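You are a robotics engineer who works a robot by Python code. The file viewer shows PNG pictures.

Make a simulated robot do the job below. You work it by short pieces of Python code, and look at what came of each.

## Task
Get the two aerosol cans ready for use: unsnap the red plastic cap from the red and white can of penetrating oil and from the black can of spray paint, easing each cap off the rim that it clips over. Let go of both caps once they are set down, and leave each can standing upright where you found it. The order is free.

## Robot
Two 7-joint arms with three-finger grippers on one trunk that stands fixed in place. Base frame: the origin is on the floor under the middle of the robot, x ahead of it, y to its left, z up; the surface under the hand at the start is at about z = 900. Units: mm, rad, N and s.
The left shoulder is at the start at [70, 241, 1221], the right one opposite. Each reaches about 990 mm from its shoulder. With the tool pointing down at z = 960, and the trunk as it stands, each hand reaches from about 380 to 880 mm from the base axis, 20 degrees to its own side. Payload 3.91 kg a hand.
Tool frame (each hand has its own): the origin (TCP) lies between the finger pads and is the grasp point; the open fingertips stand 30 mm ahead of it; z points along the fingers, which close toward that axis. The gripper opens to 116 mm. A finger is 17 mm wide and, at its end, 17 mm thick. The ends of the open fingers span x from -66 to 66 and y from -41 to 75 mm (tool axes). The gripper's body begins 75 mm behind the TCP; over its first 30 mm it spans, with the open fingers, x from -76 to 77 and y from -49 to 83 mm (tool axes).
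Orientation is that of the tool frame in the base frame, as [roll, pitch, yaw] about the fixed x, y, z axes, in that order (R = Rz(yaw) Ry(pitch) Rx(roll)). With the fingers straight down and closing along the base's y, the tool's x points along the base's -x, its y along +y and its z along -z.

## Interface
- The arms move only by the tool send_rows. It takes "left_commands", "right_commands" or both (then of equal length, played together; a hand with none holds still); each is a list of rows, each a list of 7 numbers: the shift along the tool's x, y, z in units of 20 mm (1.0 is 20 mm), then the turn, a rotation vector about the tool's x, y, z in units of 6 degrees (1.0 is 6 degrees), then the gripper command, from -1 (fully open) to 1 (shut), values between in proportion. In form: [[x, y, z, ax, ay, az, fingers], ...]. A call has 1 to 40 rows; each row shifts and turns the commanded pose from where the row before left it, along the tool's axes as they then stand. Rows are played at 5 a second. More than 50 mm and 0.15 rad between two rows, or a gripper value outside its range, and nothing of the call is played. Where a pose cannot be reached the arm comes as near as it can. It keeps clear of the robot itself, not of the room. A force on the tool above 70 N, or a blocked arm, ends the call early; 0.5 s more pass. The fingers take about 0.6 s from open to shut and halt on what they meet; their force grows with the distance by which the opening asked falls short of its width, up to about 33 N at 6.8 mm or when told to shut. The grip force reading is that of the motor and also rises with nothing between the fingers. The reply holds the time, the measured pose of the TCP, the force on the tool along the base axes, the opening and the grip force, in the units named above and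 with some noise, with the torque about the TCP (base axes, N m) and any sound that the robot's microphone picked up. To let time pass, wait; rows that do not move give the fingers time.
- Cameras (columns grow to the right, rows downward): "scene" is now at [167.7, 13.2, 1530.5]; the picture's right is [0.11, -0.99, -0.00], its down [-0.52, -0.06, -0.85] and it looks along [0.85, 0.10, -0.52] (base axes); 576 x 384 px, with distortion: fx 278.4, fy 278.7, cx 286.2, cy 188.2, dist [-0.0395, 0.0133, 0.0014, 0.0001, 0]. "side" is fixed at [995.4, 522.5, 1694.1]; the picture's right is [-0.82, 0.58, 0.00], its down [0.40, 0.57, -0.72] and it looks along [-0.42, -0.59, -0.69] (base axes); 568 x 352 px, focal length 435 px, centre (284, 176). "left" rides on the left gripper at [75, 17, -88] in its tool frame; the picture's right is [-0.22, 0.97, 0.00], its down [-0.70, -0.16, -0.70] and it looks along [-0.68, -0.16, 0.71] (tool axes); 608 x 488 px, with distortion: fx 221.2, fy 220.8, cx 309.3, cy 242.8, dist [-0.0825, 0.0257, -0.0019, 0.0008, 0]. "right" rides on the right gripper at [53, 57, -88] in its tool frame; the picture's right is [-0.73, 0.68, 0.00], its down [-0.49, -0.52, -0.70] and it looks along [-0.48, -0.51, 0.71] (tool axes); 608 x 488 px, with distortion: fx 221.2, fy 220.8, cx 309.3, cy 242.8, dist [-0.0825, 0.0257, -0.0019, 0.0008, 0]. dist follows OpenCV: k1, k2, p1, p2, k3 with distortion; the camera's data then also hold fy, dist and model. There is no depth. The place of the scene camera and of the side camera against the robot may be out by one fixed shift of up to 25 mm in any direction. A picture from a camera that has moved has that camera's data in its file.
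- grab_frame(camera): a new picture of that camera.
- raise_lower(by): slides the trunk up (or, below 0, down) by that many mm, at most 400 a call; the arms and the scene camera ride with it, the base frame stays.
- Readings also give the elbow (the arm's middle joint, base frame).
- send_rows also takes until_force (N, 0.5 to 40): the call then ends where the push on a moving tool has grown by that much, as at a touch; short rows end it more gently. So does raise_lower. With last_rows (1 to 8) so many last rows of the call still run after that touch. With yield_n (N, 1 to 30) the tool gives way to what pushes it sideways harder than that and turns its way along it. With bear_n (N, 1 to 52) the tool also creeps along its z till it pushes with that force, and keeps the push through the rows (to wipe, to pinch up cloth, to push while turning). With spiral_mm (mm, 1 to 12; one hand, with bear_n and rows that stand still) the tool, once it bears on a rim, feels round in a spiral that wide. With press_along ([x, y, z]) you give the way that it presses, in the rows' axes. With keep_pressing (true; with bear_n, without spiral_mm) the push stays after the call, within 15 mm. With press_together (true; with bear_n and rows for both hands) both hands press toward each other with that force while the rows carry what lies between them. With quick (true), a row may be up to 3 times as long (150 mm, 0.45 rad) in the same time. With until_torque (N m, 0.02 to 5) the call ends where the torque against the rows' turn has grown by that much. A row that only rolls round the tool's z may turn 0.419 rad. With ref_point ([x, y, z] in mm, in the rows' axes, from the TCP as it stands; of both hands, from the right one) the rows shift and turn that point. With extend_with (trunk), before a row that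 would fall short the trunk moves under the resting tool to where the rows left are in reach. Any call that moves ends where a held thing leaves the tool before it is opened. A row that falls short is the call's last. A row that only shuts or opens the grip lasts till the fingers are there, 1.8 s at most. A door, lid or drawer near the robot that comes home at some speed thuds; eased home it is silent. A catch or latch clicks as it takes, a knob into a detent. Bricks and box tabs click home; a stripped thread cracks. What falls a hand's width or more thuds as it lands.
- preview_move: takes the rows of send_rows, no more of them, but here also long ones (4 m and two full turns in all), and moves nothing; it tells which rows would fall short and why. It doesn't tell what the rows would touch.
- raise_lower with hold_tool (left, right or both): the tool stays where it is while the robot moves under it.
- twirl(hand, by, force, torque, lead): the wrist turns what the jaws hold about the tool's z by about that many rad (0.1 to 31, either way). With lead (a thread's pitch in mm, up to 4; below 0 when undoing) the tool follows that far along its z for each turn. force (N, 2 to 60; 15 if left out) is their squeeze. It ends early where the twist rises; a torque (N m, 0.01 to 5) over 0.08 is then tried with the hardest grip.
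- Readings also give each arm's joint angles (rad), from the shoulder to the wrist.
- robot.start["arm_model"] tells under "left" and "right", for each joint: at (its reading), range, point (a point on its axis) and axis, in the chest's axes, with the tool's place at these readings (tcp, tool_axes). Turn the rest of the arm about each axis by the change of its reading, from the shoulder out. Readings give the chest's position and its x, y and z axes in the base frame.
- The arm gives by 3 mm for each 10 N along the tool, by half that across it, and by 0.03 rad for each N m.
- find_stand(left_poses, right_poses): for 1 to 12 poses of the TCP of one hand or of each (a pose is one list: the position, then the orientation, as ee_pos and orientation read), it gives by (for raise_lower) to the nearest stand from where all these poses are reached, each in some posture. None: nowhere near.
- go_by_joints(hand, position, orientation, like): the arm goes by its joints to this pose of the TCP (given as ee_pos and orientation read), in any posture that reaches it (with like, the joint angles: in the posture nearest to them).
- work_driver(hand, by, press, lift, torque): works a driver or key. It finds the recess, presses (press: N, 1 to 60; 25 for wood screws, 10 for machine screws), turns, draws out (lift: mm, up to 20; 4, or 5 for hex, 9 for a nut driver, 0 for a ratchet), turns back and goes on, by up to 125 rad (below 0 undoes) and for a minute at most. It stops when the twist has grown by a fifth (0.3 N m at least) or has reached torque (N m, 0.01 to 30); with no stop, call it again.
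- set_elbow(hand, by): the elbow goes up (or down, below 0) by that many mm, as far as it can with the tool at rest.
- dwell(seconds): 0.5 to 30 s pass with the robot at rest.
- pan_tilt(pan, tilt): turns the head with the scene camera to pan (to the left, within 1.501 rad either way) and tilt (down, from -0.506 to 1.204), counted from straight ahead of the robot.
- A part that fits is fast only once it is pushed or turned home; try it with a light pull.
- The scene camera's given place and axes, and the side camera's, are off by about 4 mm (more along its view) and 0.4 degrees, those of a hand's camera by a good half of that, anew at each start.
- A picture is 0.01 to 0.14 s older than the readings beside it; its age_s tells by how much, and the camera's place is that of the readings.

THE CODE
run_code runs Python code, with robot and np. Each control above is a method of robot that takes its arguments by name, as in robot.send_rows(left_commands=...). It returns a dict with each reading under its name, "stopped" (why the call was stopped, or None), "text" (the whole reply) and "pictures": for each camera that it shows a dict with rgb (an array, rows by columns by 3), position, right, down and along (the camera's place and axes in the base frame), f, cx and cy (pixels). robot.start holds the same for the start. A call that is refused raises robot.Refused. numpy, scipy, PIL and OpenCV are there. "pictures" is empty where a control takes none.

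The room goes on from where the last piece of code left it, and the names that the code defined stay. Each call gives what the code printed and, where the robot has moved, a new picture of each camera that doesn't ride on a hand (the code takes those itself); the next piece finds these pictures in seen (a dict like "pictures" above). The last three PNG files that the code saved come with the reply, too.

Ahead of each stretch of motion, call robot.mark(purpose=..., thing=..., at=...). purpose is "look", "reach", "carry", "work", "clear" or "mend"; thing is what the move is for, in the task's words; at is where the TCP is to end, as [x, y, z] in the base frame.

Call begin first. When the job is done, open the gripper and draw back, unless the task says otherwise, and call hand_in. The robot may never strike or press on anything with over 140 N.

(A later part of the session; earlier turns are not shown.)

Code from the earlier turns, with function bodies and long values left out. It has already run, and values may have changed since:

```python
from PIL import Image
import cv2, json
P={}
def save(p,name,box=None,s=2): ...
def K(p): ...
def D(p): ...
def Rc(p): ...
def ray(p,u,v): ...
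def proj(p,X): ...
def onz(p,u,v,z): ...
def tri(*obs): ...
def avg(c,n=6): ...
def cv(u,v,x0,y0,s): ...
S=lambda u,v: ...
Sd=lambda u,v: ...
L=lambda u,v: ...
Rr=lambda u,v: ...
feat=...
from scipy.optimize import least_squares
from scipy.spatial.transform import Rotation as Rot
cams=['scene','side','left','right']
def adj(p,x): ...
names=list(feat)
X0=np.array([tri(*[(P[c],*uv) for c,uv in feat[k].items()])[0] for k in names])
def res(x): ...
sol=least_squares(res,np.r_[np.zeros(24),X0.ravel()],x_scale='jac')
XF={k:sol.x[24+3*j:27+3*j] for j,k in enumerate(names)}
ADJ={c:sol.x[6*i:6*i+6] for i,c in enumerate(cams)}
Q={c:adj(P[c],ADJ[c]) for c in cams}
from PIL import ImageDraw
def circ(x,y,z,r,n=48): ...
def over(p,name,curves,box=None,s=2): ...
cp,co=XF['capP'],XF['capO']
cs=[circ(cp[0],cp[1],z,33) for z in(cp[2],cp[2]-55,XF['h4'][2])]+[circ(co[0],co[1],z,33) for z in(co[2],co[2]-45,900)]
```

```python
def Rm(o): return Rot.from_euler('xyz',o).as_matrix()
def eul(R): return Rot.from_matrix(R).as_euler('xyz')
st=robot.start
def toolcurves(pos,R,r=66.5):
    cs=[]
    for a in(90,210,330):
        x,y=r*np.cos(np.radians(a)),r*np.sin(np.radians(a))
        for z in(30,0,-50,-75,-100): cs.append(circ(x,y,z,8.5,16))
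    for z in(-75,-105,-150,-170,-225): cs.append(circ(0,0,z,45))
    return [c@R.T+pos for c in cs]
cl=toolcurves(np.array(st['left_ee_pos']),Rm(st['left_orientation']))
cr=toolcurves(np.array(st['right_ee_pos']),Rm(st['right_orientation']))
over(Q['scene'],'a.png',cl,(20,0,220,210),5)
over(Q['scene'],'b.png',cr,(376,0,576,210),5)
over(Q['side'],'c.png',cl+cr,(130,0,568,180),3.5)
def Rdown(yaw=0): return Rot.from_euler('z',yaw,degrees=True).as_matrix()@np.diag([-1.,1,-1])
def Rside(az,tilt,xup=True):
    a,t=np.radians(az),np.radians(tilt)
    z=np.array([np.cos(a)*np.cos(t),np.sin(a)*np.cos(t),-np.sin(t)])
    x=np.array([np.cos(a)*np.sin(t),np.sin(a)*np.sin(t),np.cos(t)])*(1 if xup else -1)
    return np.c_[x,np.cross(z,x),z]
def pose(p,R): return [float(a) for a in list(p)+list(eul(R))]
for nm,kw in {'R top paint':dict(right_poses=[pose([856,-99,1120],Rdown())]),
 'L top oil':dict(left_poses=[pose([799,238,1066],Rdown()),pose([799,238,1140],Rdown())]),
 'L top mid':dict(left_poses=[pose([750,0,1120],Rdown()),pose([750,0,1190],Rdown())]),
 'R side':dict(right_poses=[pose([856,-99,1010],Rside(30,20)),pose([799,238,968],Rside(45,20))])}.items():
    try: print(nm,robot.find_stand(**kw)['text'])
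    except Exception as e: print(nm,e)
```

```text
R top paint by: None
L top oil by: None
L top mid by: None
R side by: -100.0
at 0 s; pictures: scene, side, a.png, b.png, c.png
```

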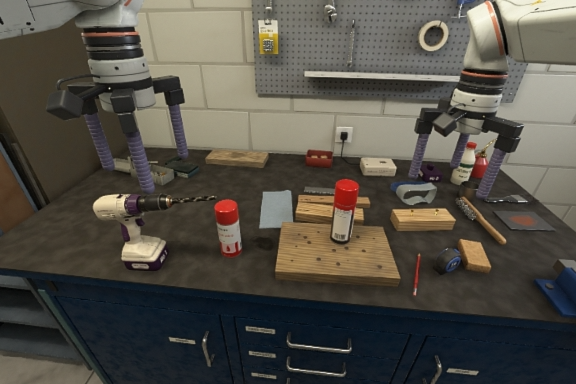

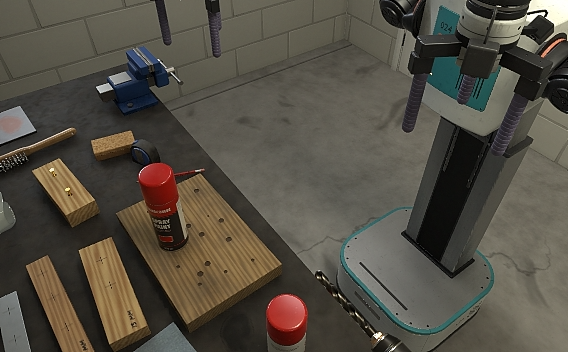

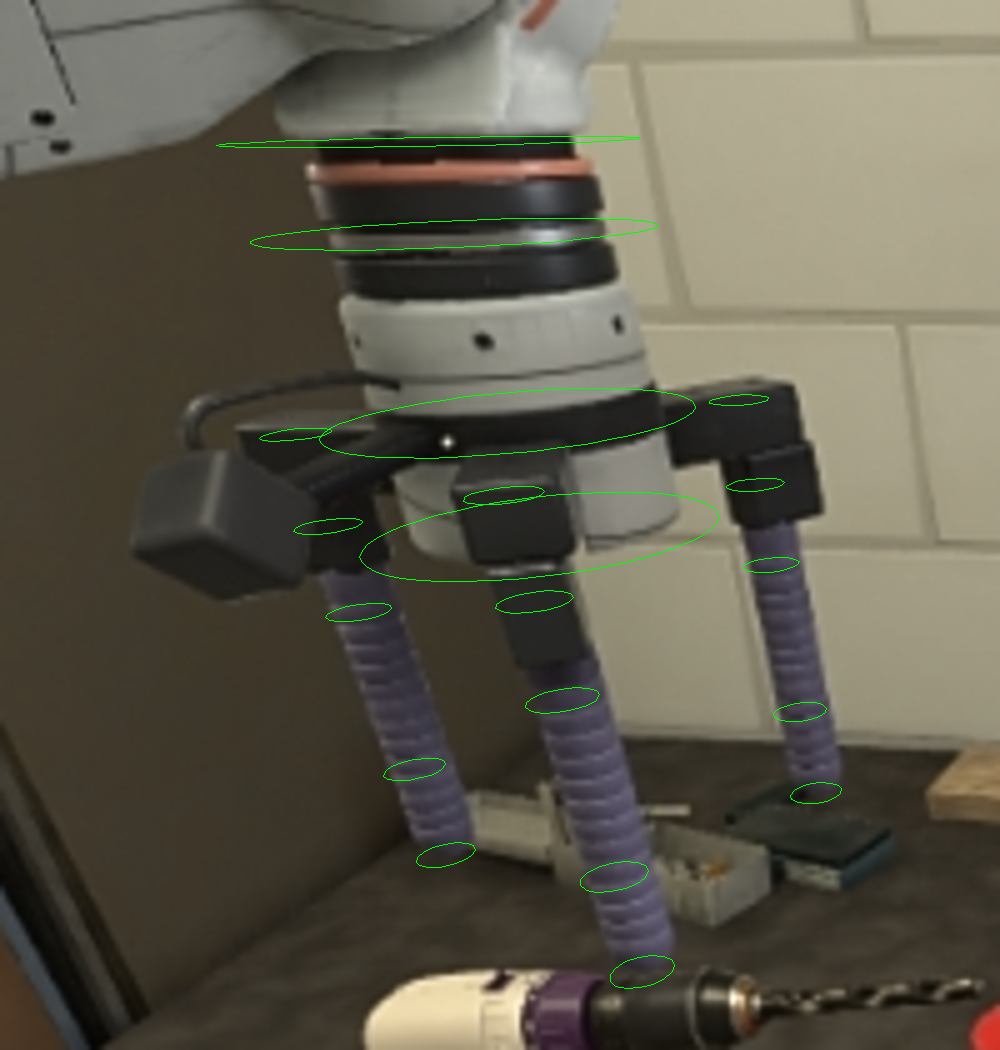

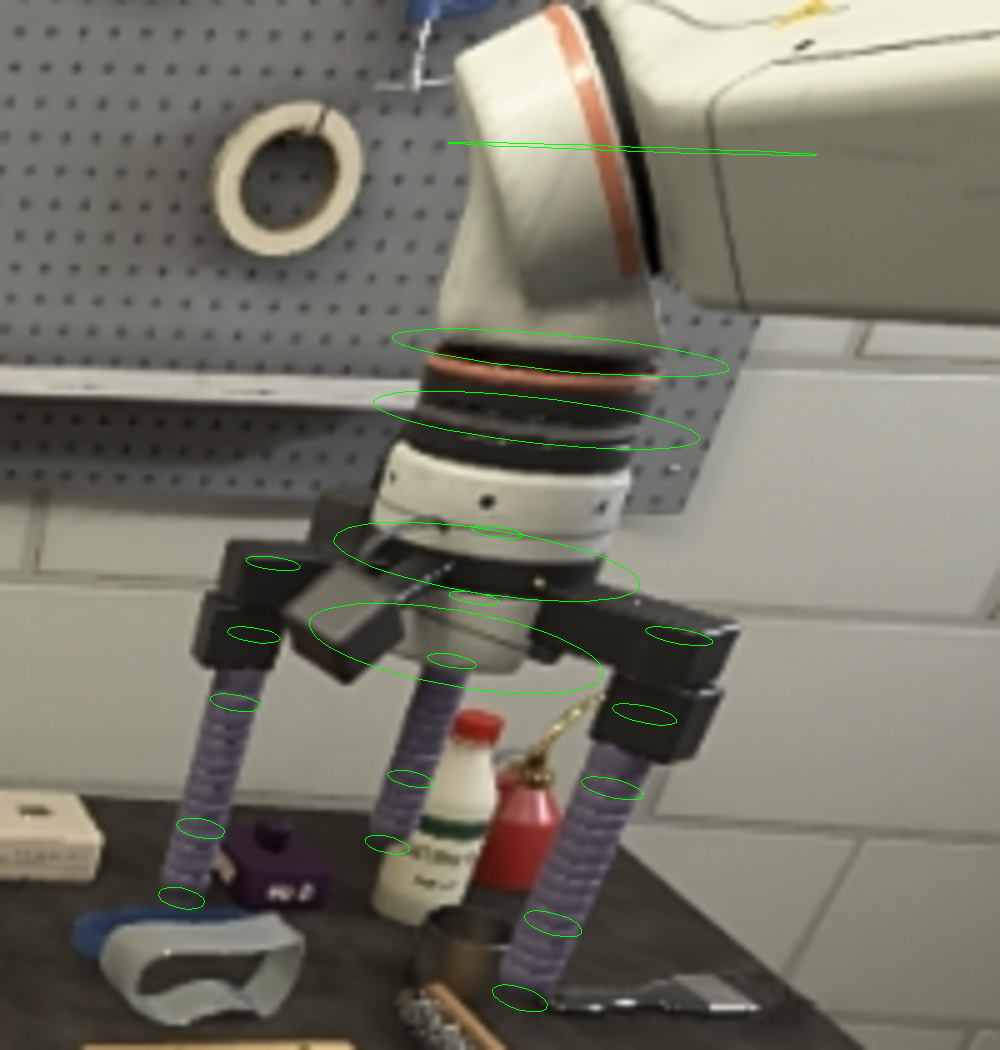

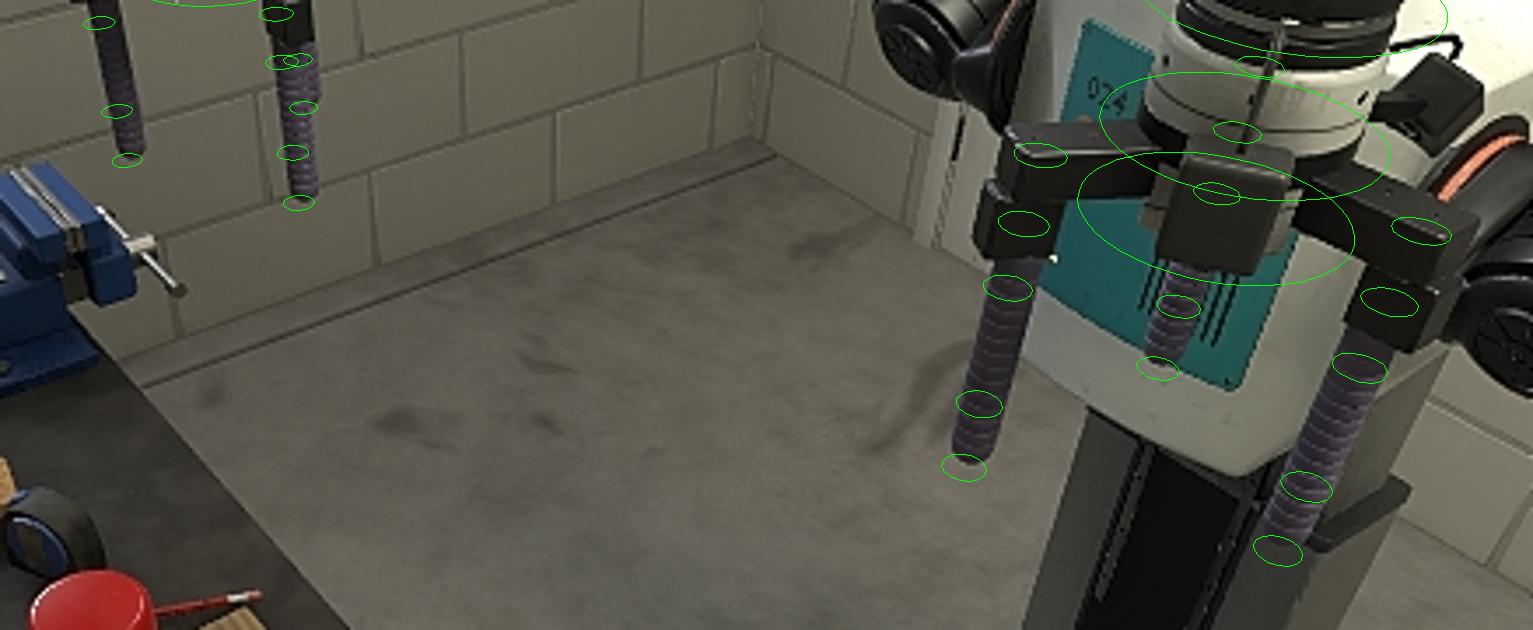

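```python
AM=st['arm_model']
state=dict(st)
def fk(h,q,cpos=None,cax=None):
    m=AM[h];R=np.eye(3);t=np.zeros(3);pts=[]
    for i in range(7):
        p=np.array(m['point'][i]);a=np.array(m['axis'][i]);a=a/np.linalg.norm(a)
        pts.append(R@p+t)
        Ri=Rot.from_rotvec(a*(q[i]-m['at'][i])).as_matrix()
        t=R@(p-Ri@p)+t;R=R@Ri
    C=np.array(state['chest axes'] if cax is None else cax).T;c=np.array(state['chest position'] if cpos is None else cpos)
    return C@(R@np.array(m['tcp'])+t)+c, C@R@np.array(m['tool_axes']).T, np.array(pts)@C.T+c
for h in('left','right'):
    print(fk(h,st[h+'_joint angles'])[:2])
    q=np.array(st[h+'_joint angles'])
    for e in(0.035,0.1,0.2,0.3,0.5,0.7,1.0):
        q[3]=e;pts=fk(h,q)[2];print(e,round(np.linalg.norm(pts[5]-pts[1])),end='; ')
    print()
CMD={h:(np.array(st[h+'_ee_pos']),Rm(st[h+'_orientation'])) for h in('left','right')}
def row(p0,R0,p1,R1,g):
    return [float(a) for a in list(R0.T@(np.array(p1,float)-p0)/20)+list(np.degrees(Rot.from_matrix(R0.T@R1).as_rotvec())/6)+[g]]
def prev1(h,p,R):
    r=robot.preview_move(**{h+'_commands':[row(*CMD[h],p,R,-1)]});return r
r=prev1('left',[799,238,1066],Rdown());print(r.keys());print(r['text'])
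for p in([799,238,1140],[780,180,1070],[780,180,1140],[750,0,1120],[720,0,1190],[740,40,1190],[740,40,975]):
    print(p,prev1('left',p,Rdown())['text'])
for p,R in(([856,-99,1010],Rside(30,20)),([799,238,968],Rside(45,20)),([856,-99,1010],Rside(30,20,False)),([799,238,968],Rside(45,20,False)),([799,238,968],Rside(35,20,False))):
    print(p,prev1('right',p,R)['text'])
```

```text
(array([ 529.596,  258.062, 1351.823]), array([[-1.   , -0.001,  0.005],
       [-0.001,  1.   ,  0.   ],
       [-0.005,  0.   , -1.   ]]))
0.035 761; 0.1 762; 0.2 763; 0.3 761; 0.5 752; 0.7 736; 1.0 698; 
(array([ 657.829, -258.78 , 1298.918]), array([[-1.   ,  0.001,  0.005],
       [ 0.001,  1.   , -0.001],
       [-0.005, -0.001, -1.   ]]))
0.035 761; 0.1 762; 0.2 763; 0.3 761; 0.5 753; 0.7 736; 1.0 698; 
dict_keys(['stopped', 'text', 'every row is in reach', 'pictures'])
every row is in reach
[799, 238, 1140] every row is in reach
[780, 180, 1070] every row is in reach
[780, 180, 1140] every row is in reach
[750, 0, 1120] every row is in reach
[720, 0, 1190] every row is in reach
[740, 40, 1190] every row is in reach
[740, 40, 975] every row is in reach
[856, -99, 1010] right hand would fall short: row 1 (row 1: joint 6, 7 at its end (1 is at the shoulder); short by 285.0 mm and 2.042 rad; another posture of the arm reaches the last pose; with extend_with the robot looks for a place from which the rows are in reach)
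[799, 238, 968] right hand would fall short: row 1 (row 1: joint 5, 7 at its end (1 is at the shoulder); short by 493.0 mm and 2.025 rad; another posture of the arm reaches the last pose; with extend_with the robot looks for a place from which the rows are in reach)
[856, -99, 1010] every row is in reach
[799, 238, 968] every row is in reach
[799, 238, 968] right hand would fall short: row 1 (row 1: the arm would meet the robot's body; short by 13.0 mm and 0.035 rad; another posture of the arm reaches the last pose; with extend_with the robot looks for a place from which the rows are in reach)
at 0 s; pictures: scene, side
```

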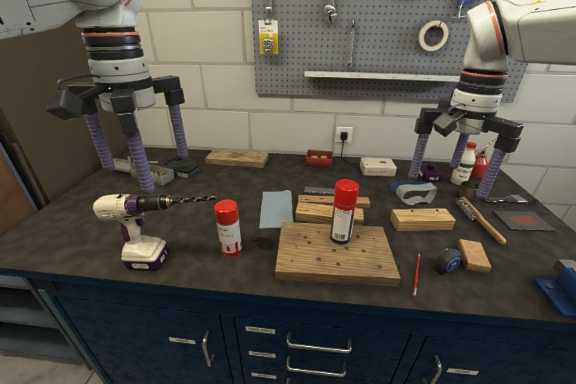

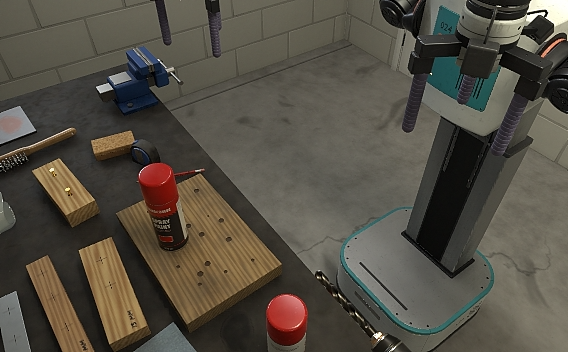

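```python
from scipy.interpolate import PchipInterpolator
from scipy.spatial.transform import Slerp
G={'left':-1.,'right':-1.}
def gw(w): return float(np.clip(1-w/58.,-1,1))
def path(h,wps,v=36.,w=0.115,n=None,start=None,g0=None):
    """wps: list of (pos,R or None,g or None); smooth, eased path -> rows, poses"""
    p0,R0=CMD[h] if start is None else start
    ps=[np.array(p0,float)];Rs=[R0];gs=[G[h] if g0 is None else g0]
    for p,R,g in wps:
        ps.append(np.array(p,float));Rs.append(Rs[-1] if R is None else R);gs.append(gs[-1] if g is None else g)
    d=[max(np.linalg.norm(ps[i+1]-ps[i])/v,Rot.from_matrix(Rs[i].T@Rs[i+1]).magnitude()/w,0.05) for i in range(len(wps))]
    s=np.r_[0,np.cumsum(d)]
    if n is None: n=int(np.ceil(s[-1]+2))
    k=np.arange(n)+0.5;sp=np.minimum(1,np.minimum(k,n-k)/2.2+0.05);u=np.cumsum(sp)/sp.sum()*s[-1];u=np.minimum(u,s[-1])
    Pp=PchipInterpolator(s,np.array(ps))(u);Rr_=Slerp(s,Rot.from_matrix(Rs))(u).as_matrix();gg=np.interp(u,s,gs)
    rows=[];a,A=ps[0],Rs[0]
    for i in range(n):
        rows.append(row(a,A,Pp[i],Rr_[i],float(gg[i])));a,A=Pp[i],Rr_[i]
    return rows,list(zip(Pp,Rr_))
def meas(h,r=None):
    r=r or state;return np.array(r[h+'_ee_pos']),Rm(r[h+'_orientation'])
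def show(r,hs=('left','right')):
    print('t',r['time'],'stopped',r['stopped'],[l for l in r['text'].split('\n') if 'sound' in l.lower() or 'hear' in l.lower()])
    for h in hs:
        p,R=meas(h,r)
        print(' ',h,p,'err',(p-CMD[h][0]).round(1),np.degrees(Rot.from_matrix(R@CMD[h][1].T).as_rotvec()).round(1),'F',r[h+'_wrist_force'],'M',r[h+'_moment'],'w',r[h+'_gripper_width'],'gf',r[h+'_grip_force'])
def send(left=None,right=None,**kw):
    a={}
    if left: a['left_commands']=left[0]
    if right: a['right_commands']=right[0]
    r=robot.send_rows(**a,**kw);state.update(r)
    for h,x in(('left',left),('right',right)):
        if x:
            CMD[h]=meas(h,r) if r['stopped'] else x[1][-1];G[h]=x[0][-1][6]
    show(r);return r
def ik(h,q,p,R):
    q=np.array(q,float);rg=np.array(AM[h]['range']);q0=np.clip(q,rg[:,0]+1e-3,rg[:,1]-1e-3)
    f=lambda q:np.r_[(fk(h,q)[0]-p),300*Rot.from_matrix(fk(h,q)[1].T@R).as_rotvec(),3*(q-q0)]
    return least_squares(f,q0,bounds=(rg[:,0],rg[:,1])).x
OIL=np.array([799.,238.]);PAINT=np.array([856.,-99.]);ZT=904.;ZB=938.5
RO=Rside(48,17,False)
def tcp_for(xy,zc,R,y0=13.7,z0=-4): return np.r_[xy,zc]-R@np.array([0,y0,z0])
gO=tcp_for(OIL,973,RO)
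preO=tcp_for(OIL,1000,RO,16,92)
print(gO,preO)
pa=path('right',[([690,20,1130],Rside(42,32,False),None),(preO,RO,None)])
print(len(pa[0]),np.abs(np.array(pa[0])).max(0))
print(robot.preview_move(right_commands=pa[0]+[row(preO,RO,gO,RO,-1)])['text'])
q=state['right_joint angles']
for p,R in pa[1]+[(gO,RO)]:
    q=ik('right',q,p,R);print(p.round(),q.round(2),fk('right',q)[2][[3,5]].round().tolist())
print('bench edge',onz(Q['scene'],200,287,ZT),onz(Q['scene'],400,308,ZT),onz(Q['side'],*Sd(1000,585),ZT),onz(Q['side'],*Sd(480,3),ZT))
```

```text
[811.741 231.676 971.831] [ 752.02   161.912 1026.898]
18 [0.373 1.227 1.775 0.328 0.853 0.59  1.   ]
every row is in reach
[ 664. -251. 1293.] [2.63 0.26 0.34 1.22 2.21 1.77 2.79] [[274.0, -326.0, 1519.0], [658.0, -253.0, 1518.0]]
[ 664. -233. 1284.] [2.65 0.29 0.38 1.31 2.24 1.63 2.87] [[264.0, -335.0, 1522.0], [644.0, -241.0, 1508.0]]
[ 665. -208. 1270.] [2.68 0.33 0.43 1.42 2.27 1.45 2.95] [[255.0, -347.0, 1524.0], [626.0, -226.0, 1491.0]]
[ 666. -183. 1256.] [2.7  0.33 0.44 1.52 2.34 1.25 3.  ] [[247.0, -349.0, 1528.0], [609.0, -211.0, 1472.0]]
[ 668. -157. 1242.] [2.74 0.3  0.4  1.61 2.47 1.04 3.  ] [[239.0, -336.0, 1537.0], [594.0, -197.0, 1450.0]]
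[ 670. -132. 1226.] [2.75 0.27 0.39 1.69 2.57 0.84 3.  ] [[236.0, -329.0, 1541.0], [580.0, -183.0, 1426.0]]
[ 672. -106. 1211.] [2.74 0.26 0.39 1.76 2.64 0.65 3.  ] [[238.0, -324.0, 1541.0], [569.0, -170.0, 1400.0]]
[ 675.  -80. 1195.] [2.72 0.25 0.41 1.81 2.7  0.46 3.  ] [[246.0, -321.0, 1537.0], [560.0, -157.0, 1372.0]]
[ 679.  -54. 1178.] [2.68 0.25 0.43 1.86 2.74 0.27 3.  ] [[259.0, -319.0, 1530.0], [554.0, -144.0, 1341.0]]
[ 683.  -27. 1161.] [2.62 0.24 0.46 1.88 2.76 0.1  3.  ] [[276.0, -316.0, 1520.0], [549.0, -131.0, 1310.0]]
[ 687.   -1. 1144.] [ 2.55  0.24  0.49  1.9   2.76 -0.08  3.  ] [[297.0, -313.0, 1505.0], [548.0, -118.0, 1276.0]]
[ 691.   26. 1126.] [ 2.47  0.22  0.51  1.89  2.76 -0.23  3.  ] [[320.0, -306.0, 1487.0], [549.0, -104.0, 1244.0]]
[ 698.   52. 1108.] [ 2.39  0.18  0.54  1.85  2.79 -0.32  3.  ] [[341.0, -292.0, 1469.0], [555.0, -84.0, 1215.0]]
[ 709.   79. 1089.] [ 2.3   0.15  0.57  1.79  2.8  -0.4   3.  ] [[364.0, -278.0, 1444.0], [565.0, -63.0, 1186.0]]
[ 722.  107. 1069.] [ 2.19  0.12  0.6   1.71  2.79 -0.46  3.  ] [[386.0, -265.0, 1414.0], [578.0, -42.0, 1156.0]]
[ 737.  134. 1048.] [ 2.08  0.08  0.64  1.61  2.75 -0.51  3.  ] [[406.0, -252.0, 1379.0], [592.0, -20.0, 1125.0]]
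[ 748.  154. 1033.] [ 2.    0.06  0.67  1.52  2.71 -0.52  3.  ] [[418.0, -242.0, 1350.0], [604.0, -4.0, 1102.0]]
[ 752.  162. 1027.] [ 1.96  0.05  0.69  1.49  2.69 -0.53  3.  ] [[422.0, -239.0, 1339.0], [608.0, 2.0, 1093.0]]
[812. 232. 972.] [ 1.66 -0.1   0.82  1.    2.45 -0.31  3.  ] [[436.0, -178.0, 1230.0], [668.0, 72.0, 1038.0]]
bench edge [650.244 282.848 904.   ] [ 644.607 -245.278  904.   ] [645.289  73.257 904.   ] [ 649.544 -414.944  904.   ]
at 0 s; pictures: scene, side
```

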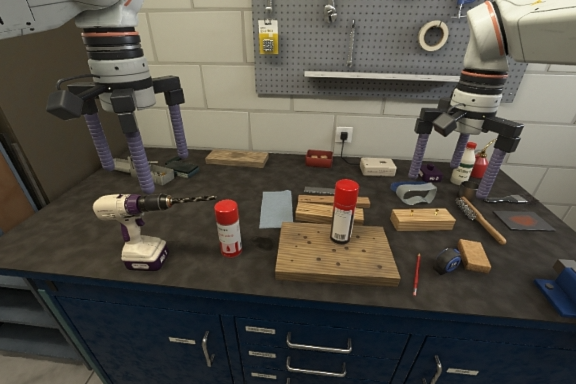

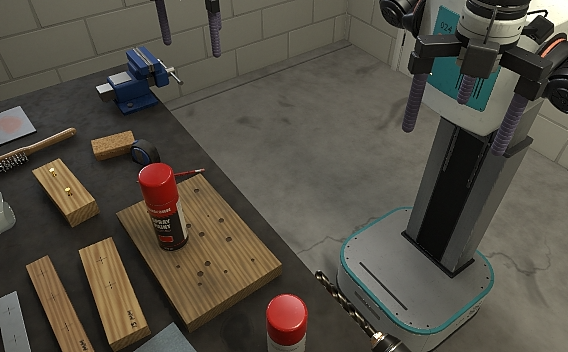

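```python
Z120=Rot.from_euler('z',-120,degrees=True).as_matrix()
VO=Rside(48,17,False);RO=VO@Z120
gO=tcp_for(OIL,973,VO);preO=tcp_for(OIL,1000,VO,16,92)
Rmid=Slerp([0,1],Rot.from_matrix([CMD['right'][1],RO]))(0.75).as_matrix()
pa=path('right',[([690,20,1130],Rmid,None),(preO,RO,None)])
print(len(pa[0]),np.abs(np.array(pa[0])).max(0))
print(robot.preview_move(right_commands=pa[0]+[row(preO,RO,gO,RO,-1)])['text'])
q=state['right_joint angles']
for p,R in pa[1]+[(gO,RO)]:
    q=ik('right',q,p,R);print(p.round(),R[:,2].round(2),q.round(2),fk('right',q)[2][[3,5]].round().tolist())
```

```text
28 [0.804 0.645 1.428 0.383 0.527 0.875 1.   ]
every row is in reach
[ 664. -256. 1296.] [ 0.02 -0.01 -1.  ] [2.63 0.25 0.33 1.21 2.19 1.79 2.77] [[275.0, -322.0, 1519.0], [660.0, -253.0, 1521.0]]
[ 664. -249. 1293.] [ 0.06 -0.04 -1.  ] [2.65 0.25 0.35 1.26 2.18 1.72 2.77] [[268.0, -322.0, 1524.0], [651.0, -240.0, 1518.0]]
[ 664. -239. 1289.] [ 0.12 -0.07 -0.99] [2.68 0.26 0.37 1.33 2.17 1.62 2.78] [[259.0, -322.0, 1529.0], [637.0, -223.0, 1512.0]]
[ 664. -229. 1284.] [ 0.18 -0.1  -0.98] [2.7  0.26 0.4  1.4  2.15 1.52 2.79] [[251.0, -323.0, 1534.0], [624.0, -207.0, 1505.0]]
[ 665. -218. 1279.] [ 0.24 -0.12 -0.96] [2.72 0.26 0.42 1.47 2.12 1.43 2.8 ] [[244.0, -323.0, 1538.0], [610.0, -192.0, 1495.0]]
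[ 665. -206. 1272.] [ 0.31 -0.13 -0.94] [2.74 0.26 0.44 1.53 2.09 1.33 2.81] [[238.0, -323.0, 1541.0], [596.0, -177.0, 1484.0]]
[ 666. -193. 1265.] [ 0.37 -0.14 -0.92] [2.76 0.26 0.45 1.6  2.06 1.23 2.83] [[233.0, -323.0, 1544.0], [583.0, -163.0, 1472.0]]
[ 667. -180. 1258.] [ 0.43 -0.13 -0.89] [2.77 0.26 0.47 1.66 2.02 1.14 2.86] [[229.0, -321.0, 1546.0], [570.0, -150.0, 1458.0]]
[ 668. -167. 1250.] [ 0.49 -0.13 -0.86] [2.78 0.25 0.48 1.72 1.98 1.04 2.89] [[226.0, -318.0, 1548.0], [557.0, -138.0, 1443.0]]
[ 669. -153. 1241.] [ 0.55 -0.11 -0.83] [2.78 0.24 0.48 1.77 1.92 0.94 2.93] [[224.0, -314.0, 1550.0], [545.0, -127.0, 1427.0]]
[ 670. -138. 1232.] [ 0.6  -0.09 -0.79] [2.79 0.22 0.48 1.82 1.86 0.84 2.97] [[223.0, -307.0, 1552.0], [534.0, -117.0, 1410.0]]
[ 672. -123. 1223.] [ 0.65 -0.07 -0.75] [2.82 0.13 0.42 1.87 1.91 0.66 3.  ] [[213.0, -274.0, 1561.0], [525.0, -108.0, 1392.0]]
[ 674. -107. 1213.] [ 0.7  -0.03 -0.71] [ 2.87 -0.02  0.33  1.91  2.04  0.43  3.  ] [[199.0, -222.0, 1568.0], [516.0, -100.0, 1374.0]]
[ 675.  -91. 1203.] [ 0.74  0.01 -0.67] [ 2.89 -0.16  0.27  1.94  2.16  0.22  3.  ] [[189.0, -172.0, 1565.0], [509.0, -92.0, 1354.0]]
[ 677.  -75. 1192.] [ 0.77  0.05 -0.63] [ 2.91 -0.3   0.21  1.97  2.27  0.02  3.  ] [[182.0, -124.0, 1555.0], [503.0, -86.0, 1335.0]]
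[ 679.  -58. 1181.] [ 0.8   0.1  -0.59] [ 2.9  -0.4   0.18  1.99  2.53 -0.14  2.81] [[181.0, -90.0, 1542.0], [499.0, -80.0, 1315.0]]
[ 681.  -41. 1170.] [ 0.82  0.15 -0.55] [ 2.87 -0.4   0.2   2.01  2.86 -0.24  2.44] [[191.0, -90.0, 1538.0], [497.0, -75.0, 1295.0]]
[ 684.  -24. 1159.] [ 0.83  0.2  -0.51] [ 2.84 -0.4   0.2   2.    2.86 -0.35  2.4 ] [[202.0, -90.0, 1533.0], [500.0, -75.0, 1280.0]]
[ 686.   -7. 1147.] [ 0.84  0.26 -0.48] [ 2.79 -0.4   0.2   1.99  2.86 -0.44  2.34] [[215.0, -90.0, 1527.0], [504.0, -74.0, 1265.0]]
[ 689.   11. 1136.] [ 0.84  0.32 -0.44] [ 2.75 -0.4   0.2   1.98  2.86 -0.53  2.28] [[229.0, -90.0, 1520.0], [510.0, -71.0, 1248.0]]
[ 692.   29. 1124.] [ 0.83  0.38 -0.41] [ 2.69 -0.4   0.2   1.95  2.86 -0.62  2.21] [[245.0, -90.0, 1511.0], [517.0, -68.0, 1231.0]]
[ 698.   49. 1110.] [ 0.82  0.44 -0.38] [ 2.63 -0.4   0.19  1.91  2.86 -0.69  2.13] [[264.0, -90.0, 1499.0], [528.0, -62.0, 1211.0]]
[ 706.   70. 1095.] [ 0.79  0.5  -0.35] [ 2.55 -0.4   0.19  1.85  2.86 -0.75  2.04] [[286.0, -90.0, 1483.0], [542.0, -53.0, 1189.0]]
[ 716.   92. 1079.] [ 0.76  0.55 -0.33] [ 2.46 -0.4   0.19  1.78  2.86 -0.81  1.95] [[308.0, -90.0, 1463.0], [556.0, -41.0, 1165.0]]
[ 728.  115. 1062.] [ 0.73  0.61 -0.32] [ 2.34 -0.3   0.27  1.7   2.86 -0.8   1.69] [[344.0, -122.0, 1442.0], [571.0, -27.0, 1137.0]]
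[ 740.  138. 1045.] [ 0.69  0.66 -0.3 ] [ 2.26 -0.34  0.25  1.61  2.84 -0.84  1.65] [[357.0, -108.0, 1415.0], [585.0, -11.0, 1113.0]]
[ 749.  155. 1032.] [ 0.65  0.7  -0.29] [ 2.19 -0.36  0.23  1.52  2.77 -0.84  1.65] [[367.0, -102.0, 1395.0], [602.0, -2.0, 1098.0]]
[ 752.  162. 1027.] [ 0.64  0.71 -0.29] [ 2.17 -0.37  0.22  1.49  2.74 -0.84  1.66] [[371.0, -100.0, 1387.0], [608.0, 2.0, 1093.0]]
[812. 232. 972.] [ 0.64  0.71 -0.29] [ 1.84 -0.4   0.24  1.    2.55 -0.58  1.62] [[404.0, -89.0, 1278.0], [668.0, 72.0, 1038.0]]
at 0 s; pictures: scene, side
```

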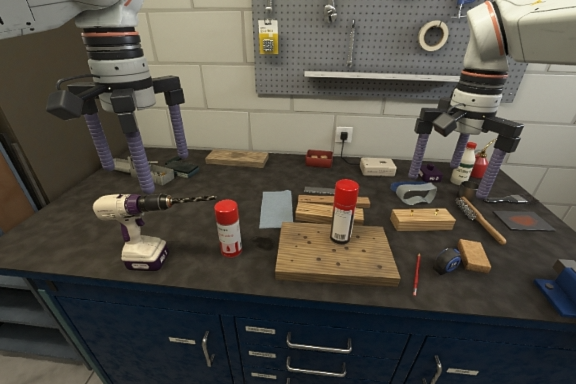

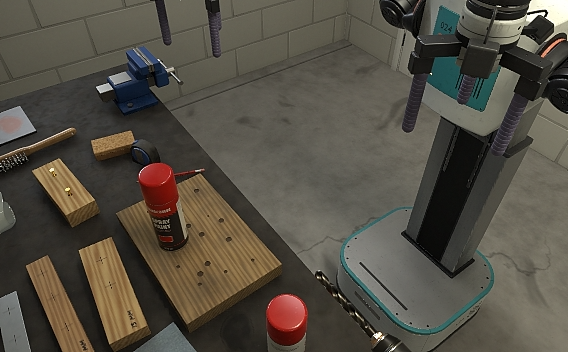

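```python
def ikpref(h,q0,p,R,wt=3):
    rg=np.array(AM[h]['range']);q0=np.clip(np.array(q0,float),rg[:,0]+1e-3,rg[:,1]-1e-3)
    f=lambda q:np.r_[(fk(h,q)[0]-p),300*Rot.from_matrix(fk(h,q)[1].T@R).as_rotvec(),wt*(q-q0)]
    return least_squares(f,q0,bounds=(rg[:,0],rg[:,1])).x
q0=np.array(state['right_joint angles'])
for seed in([1.96,0.15,0.75,1.49,2.69,-0.53,0.9],[1.7,0.3,1.1,1.49,2.69,-0.4,0.5],[1.96,0.15,0.75,1.49,0,0.53,2.9],[2.1,-0.1,0.5,1.49,2.6,-0.6,1.2]):
    q1=ikpref('right',seed,preO,RO);print(q1.round(2),fk('right',q1)[2][3].round(),np.linalg.norm(fk('right',q1)[0]-preO).round(1))
q1=ikpref('right',[1.96,0.15,0.75,1.49,2.69,-0.53,0.9],preO,RO)
wps=[]
for s in np.linspace(0,1,9)[1:]:
    p,R,pts=fk('right',q0+(q1-q0)*s);print(p.round(),R[:,2].round(2),pts[[3,5]].round().tolist());wps.append((p,R,None))
```

```text
[ 1.95  0.07  0.71  1.49  2.7  -0.51  0.86] [ 424. -245. 1334.] 0.0
[ 1.81  0.2   0.93  1.49  2.85 -0.42  0.43] [ 432. -287. 1289.] 0.0
[ 1.69  0.27  1.1   1.49 -0.28  0.37  2.99] [ 434. -311. 1249.] 0.0
[ 2.06 -0.09  0.51  1.49  2.67 -0.64  1.21] [ 408. -192. 1367.] 0.0
[ 704. -224. 1244.] [ 0.13 -0.   -0.99] [[297.0, -315.0, 1505.0], [676.0, -224.0, 1467.0]]
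[ 744. -178. 1192.] [ 0.25  0.05 -0.97] [[322.0, -305.0, 1486.0], [687.0, -189.0, 1410.0]]
[ 773. -123. 1144.] [ 0.36  0.14 -0.92] [[344.0, -295.0, 1465.0], [691.0, -155.0, 1352.0]]
[ 790.  -61. 1103.] [ 0.45  0.27 -0.85] [[365.0, -285.0, 1442.0], [688.0, -122.0, 1294.0]]
[ 796.    2. 1070.] [ 0.52  0.4  -0.75] [[383.0, -275.0, 1417.0], [678.0, -89.0, 1239.0]]
[ 790.   62. 1046.] [ 0.57  0.53 -0.62] [[399.0, -265.0, 1391.0], [660.0, -57.0, 1186.0]]
[ 775.  117. 1032.] [ 0.61  0.64 -0.47] [[413.0, -255.0, 1363.0], [637.0, -27.0, 1137.0]]
[ 752.  162. 1027.] [ 0.64  0.71 -0.29] [[424.0, -245.0, 1334.0], [608.0, 2.0, 1093.0]]
at 0 s; pictures: none, as the robot has not moved
```

```python
def handpts(h,w=116):
    r=w/2+8.5;S_=[]
    for a in(90,210,330):
        c,s=np.cos(np.radians(a)),np.sin(np.radians(a))
        for z in np.arange(21.5,-60,-6): S_.append([r*c,r*s,z,8.7])
        for z in(-72,-85,-97): S_.append([(r+3)*c,(r+3)*s,z,17])
        for rr in np.arange(30,r,10): S_.append([rr*c,rr*s,-95,16])
    for z in np.arange(-95,-180,-15): S_.append([0,0,z,38])
    S_+= [[0,0,-200,55],[0,0,-240,70]]
    a=np.radians(13 if h=='left' else 47);S_.append([88*np.cos(a),88*np.sin(a),-98,23])
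    return np.array(S_)
def dcyl(X,xy,z0,z1,r):
    dr=np.linalg.norm(X[:,:2]-xy,axis=1)-r;dz=np.maximum(z0-X[:,2],X[:,2]-z1)
    return np.where((dr>0)&(dz>0),np.hypot(dr,dz),np.maximum(dr,dz))
def dbox(X,lo,hi):
    d=np.maximum(np.array(lo)-X,X-np.array(hi));return np.linalg.norm(np.maximum(d,0),axis=1)+np.minimum(d.max(1),0)
def dseg(X,a,b,r):
    a,b=np.array(a,float),np.array(b,float);t=np.clip((X-a)@(b-a)/((b-a)@(b-a)),0,1);return np.linalg.norm(X-a-t[:,None]*(b-a),axis=1)-r
OBS={'oil':lambda X:dcyl(X,OIL,ZT,1076,32.5),'paint':lambda X:dcyl(X,PAINT,ZB,1134,32.5),
 'bench':lambda X:dbox(X,[645,-1000,0],[1400,900,ZT]),'board':lambda X:dbox(X,[700,-252,0],[935,91,ZB]),
 'bit':lambda X:dseg(X,[745,243,1139],[735,358,1125],7),'drill':lambda X:np.minimum(dseg(X,[733,385,1122],[720,540,1105],35),dbox(X,[680,400,0],[830,560,1000]))}
def clear(h,poses,w=116):
    out={k:1e9 for k in OBS}
    for i,(p,R) in enumerate(poses):
        S_=handpts(h,w[i] if hasattr(w,'__len__') else w);X=S_[:,:3]@R.T+p
        for k,f in OBS.items(): out[k]=min(out[k],round(float((f(X)-S_[:,3]).min()),1))
    return out
def clr(h,pa): return clear(h,pa[1],[58*(1-r[6]) for r in pa[0]])
p0=CMD['right'][0];w2=[]
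for i,s in enumerate(np.linspace(0,1,9)[1:]):
    c=np.array([690,-30,1110.]);p=(1-s)**2*p0+2*s*(1-s)*c+s*s*preO
    w2.append((p,wps[i][1] if i<7 else RO,None))
pa=path('right',w2,w=0.125)
print(len(pa[0]),np.abs(np.array(pa[0])).max(0),clr('right',pa))
print(robot.preview_move(right_commands=pa[0]+[row(preO,RO,gO,RO,-1)])['text'])
q=q0
for p,R in pa[1][::3]+[(preO,RO),(gO,RO)]:
    q=ik('right',q,p,R);print(p.round(),q.round(2))
```

```text
28 [0.646 0.734 0.952 0.663 0.408 1.102 1.   ] {'oil': 29.4, 'paint': 64.6, 'bench': 52.8, 'board': 32.9, 'bit': 98.0, 'drill': 149.2}
every row is in reach
[ 664. -254. 1294.] [2.62 0.25 0.33 1.21 2.2  1.8  2.76]
[ 669. -213. 1261.] [2.62 0.28 0.43 1.35 2.19 1.57 2.68]
[ 675. -168. 1226.] [2.59 0.31 0.53 1.47 2.15 1.35 2.58]
[ 683. -123. 1193.] [2.54 0.33 0.62 1.57 2.1  1.13 2.46]
[ 691.  -77. 1161.] [2.47 0.35 0.68 1.64 2.02 0.9  2.35]
[ 701.  -29. 1130.] [2.39 0.34 0.72 1.69 1.92 0.66 2.25]
[ 712.   20. 1099.] [2.31 0.29 0.71 1.7  1.76 0.37 2.25]
[ 725.   72. 1071.] [2.05 0.36 0.92 1.68 1.03 0.36 2.47]
[ 741.  125. 1044.] [1.72 0.38 1.18 1.59 0.42 0.39 2.46]
[ 752.  162. 1027.] [1.5  0.33 1.35 1.49 0.07 0.37 2.41]
[ 752.  162. 1027.] [1.5  0.33 1.35 1.49 0.07 0.37 2.41]
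[812. 232. 972.] [1.38 0.04 1.37 1.   0.09 0.17 2.44]
at 0 s; pictures: scene, side
```

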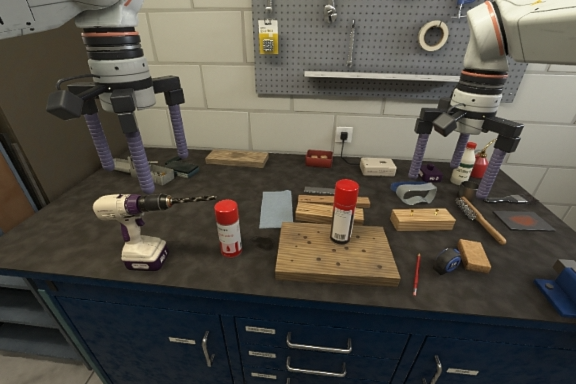

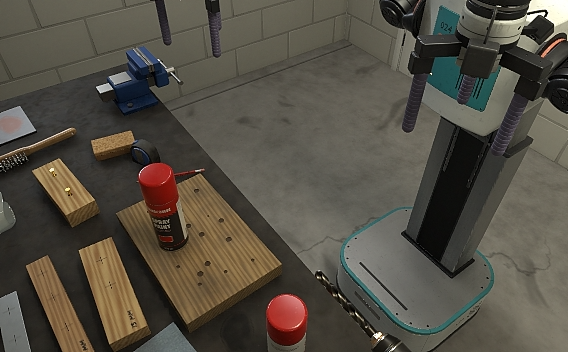

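```python
robot.mark(purpose='reach',thing='red and white can of penetrating oil',at=[float(a) for a in gO])
r=send(right=pa);print(r['right_joint angles'],r['right_elbow'],r['chest position'])
pr=avg('right');pl=avg('left')
cs=[circ(*OIL,z,32.5) for z in(1076,1031,ZT)]
over(pr,'a.png',cs,None,2.5)
```

```text
t 7.1 stopped None []
  left [ 535.1  258.7 1348.9] err [-0.1  0.7 -1.1] [-0.1 -0.   0. ] F [0.3, -0.1, -0.5] M [0.0, 0.02, -0.04] w 116.3 gf 0.2
  right [ 749.8  161.7 1026.7] err [-2.2 -0.2 -0.2] [-0.1 -0.1 -0. ] F [-0.2, 0.1, -0.3] M [0.0, -0.02, -0.01] w 115.9 gf 0.0
[1.55, 0.339, 1.297, 1.518, -0.021, 0.387, 2.531] [428.3, -334.3, 1205.6] [4.7, 0.6, 1221.2]
at 7 s; pictures: scene, side, a.png
```

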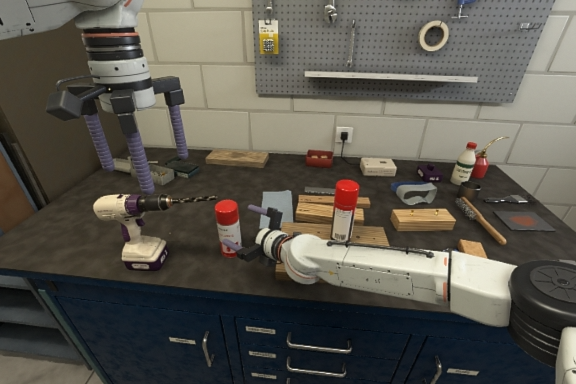

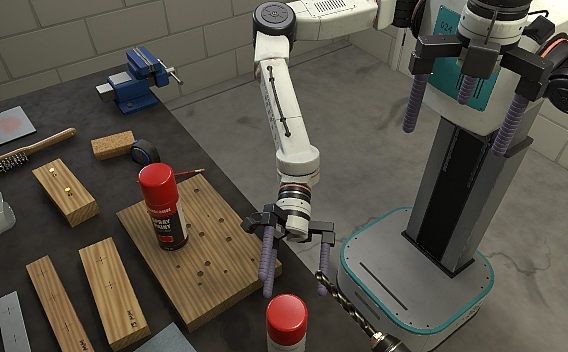

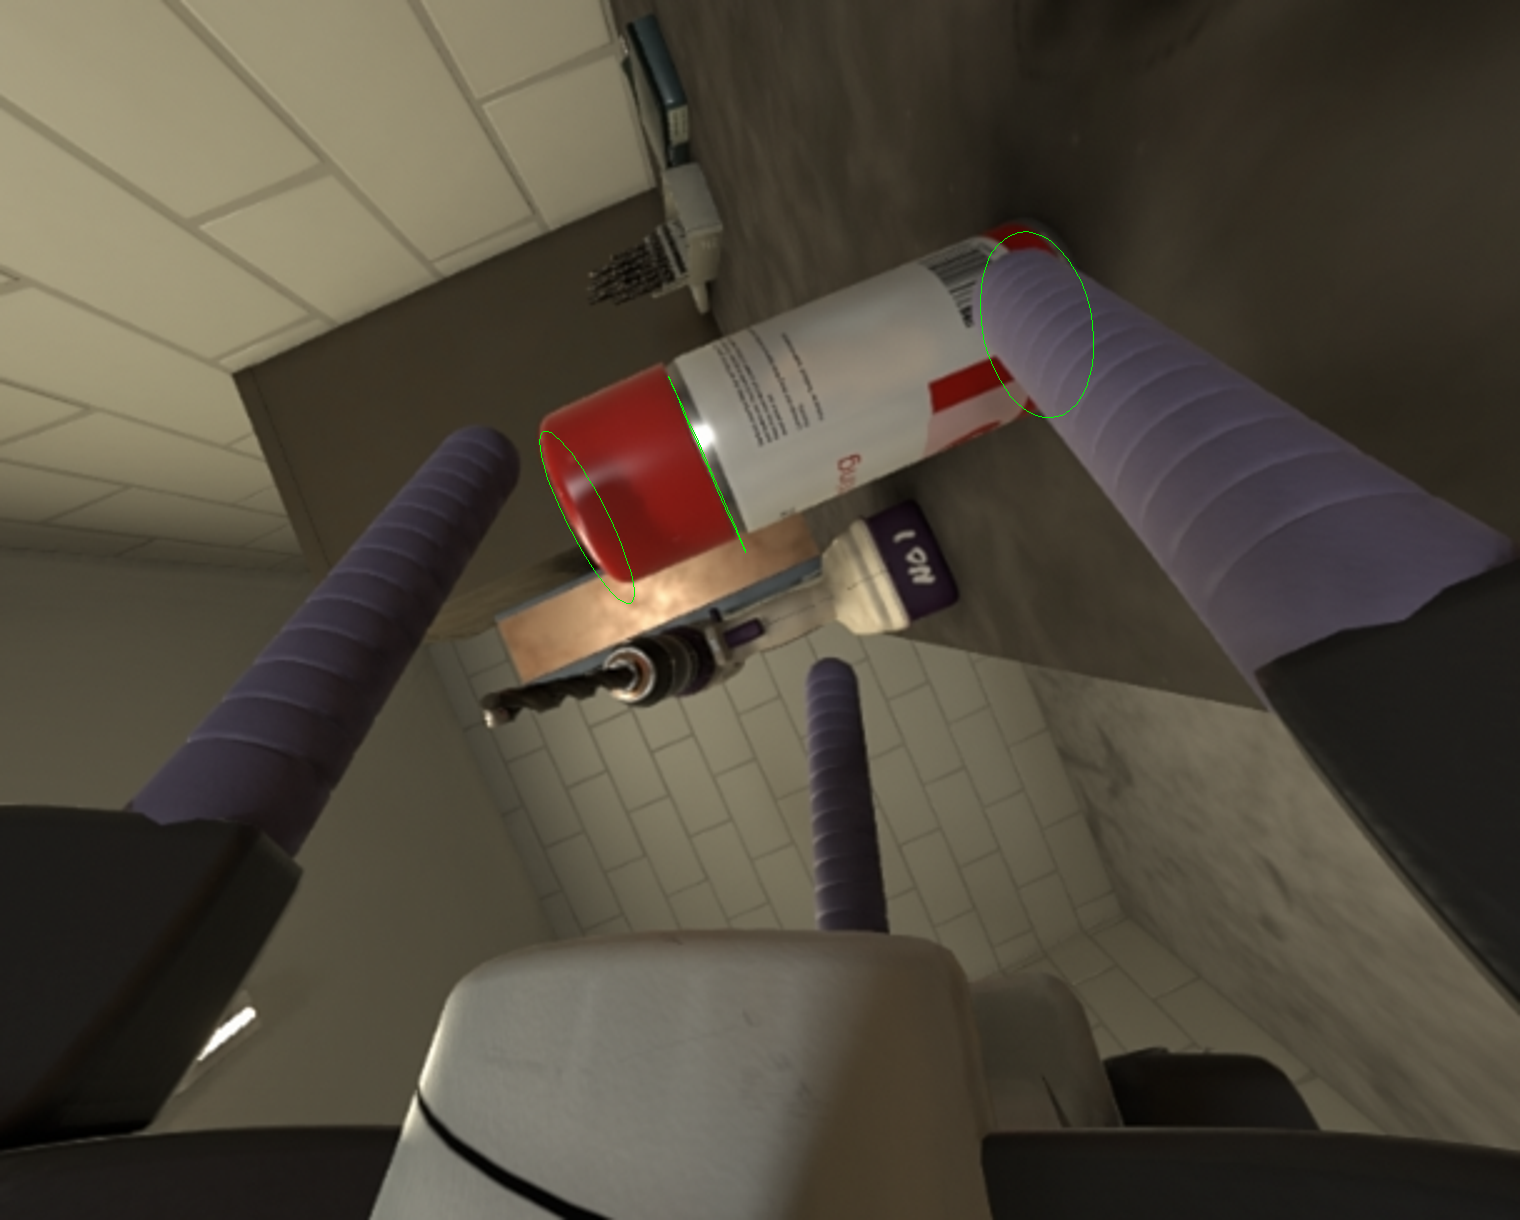

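```python
def tips(h,r=None,w=None):
    r=r or state;p,R=meas(h,r);rr=(r[h+'_gripper_width'] if w is None else w)/2+8.5
    return np.array([R@[rr*np.cos(np.radians(a)),rr*np.sin(np.radians(a)),21.5]+p for a in(90,210,330)])
def ball(p,c,r=8.5):
    d=c-p['position'];d/=np.linalg.norm(d);a=np.cross(d,[0.3,0.2,1]);a/=np.linalg.norm(a);b=np.cross(d,a)
    t=np.linspace(0,2*np.pi,30)[:,None];return c+r*(np.cos(t)*a+np.sin(t)*b)
rr=robot.grab_frame(camera='right');state.update({k:v for k,v in rr.items() if k!='pictures'});print(rr.keys());print(state['right_ee_pos'],pr['position'])
ps1=avg('scene');pd1=avg('side');print(ps1['position'],ps1['along'],P['scene']['position'],P['scene']['along'])
T=tips('right')
over(pr,'a.png',cs+[ball(pr,t) for t in T],(150,70,470,310),5)
q=adj(pd1,ADJ['side']);over(q,'b.png',cs+[ball(q,t) for t in T],(220,190,370,352),8)
q=adj(pl,ADJ['left']);over(q,'c.png',cs+[ball(q,t) for t in T],(230,130,380,270),8)
```

```text
dict_keys(['stopped', 'text', 'taken', 'pictures'])
[749.8, 161.7, 1026.7] [ 744.2   45.2 1032.7]
[ 168.    14.1 1531.3] [ 0.846  0.096 -0.524] [ 167.7   13.2 1530.5] [ 0.847  0.096 -0.524]
at 7 s; pictures: a.png, b.png, c.png
```

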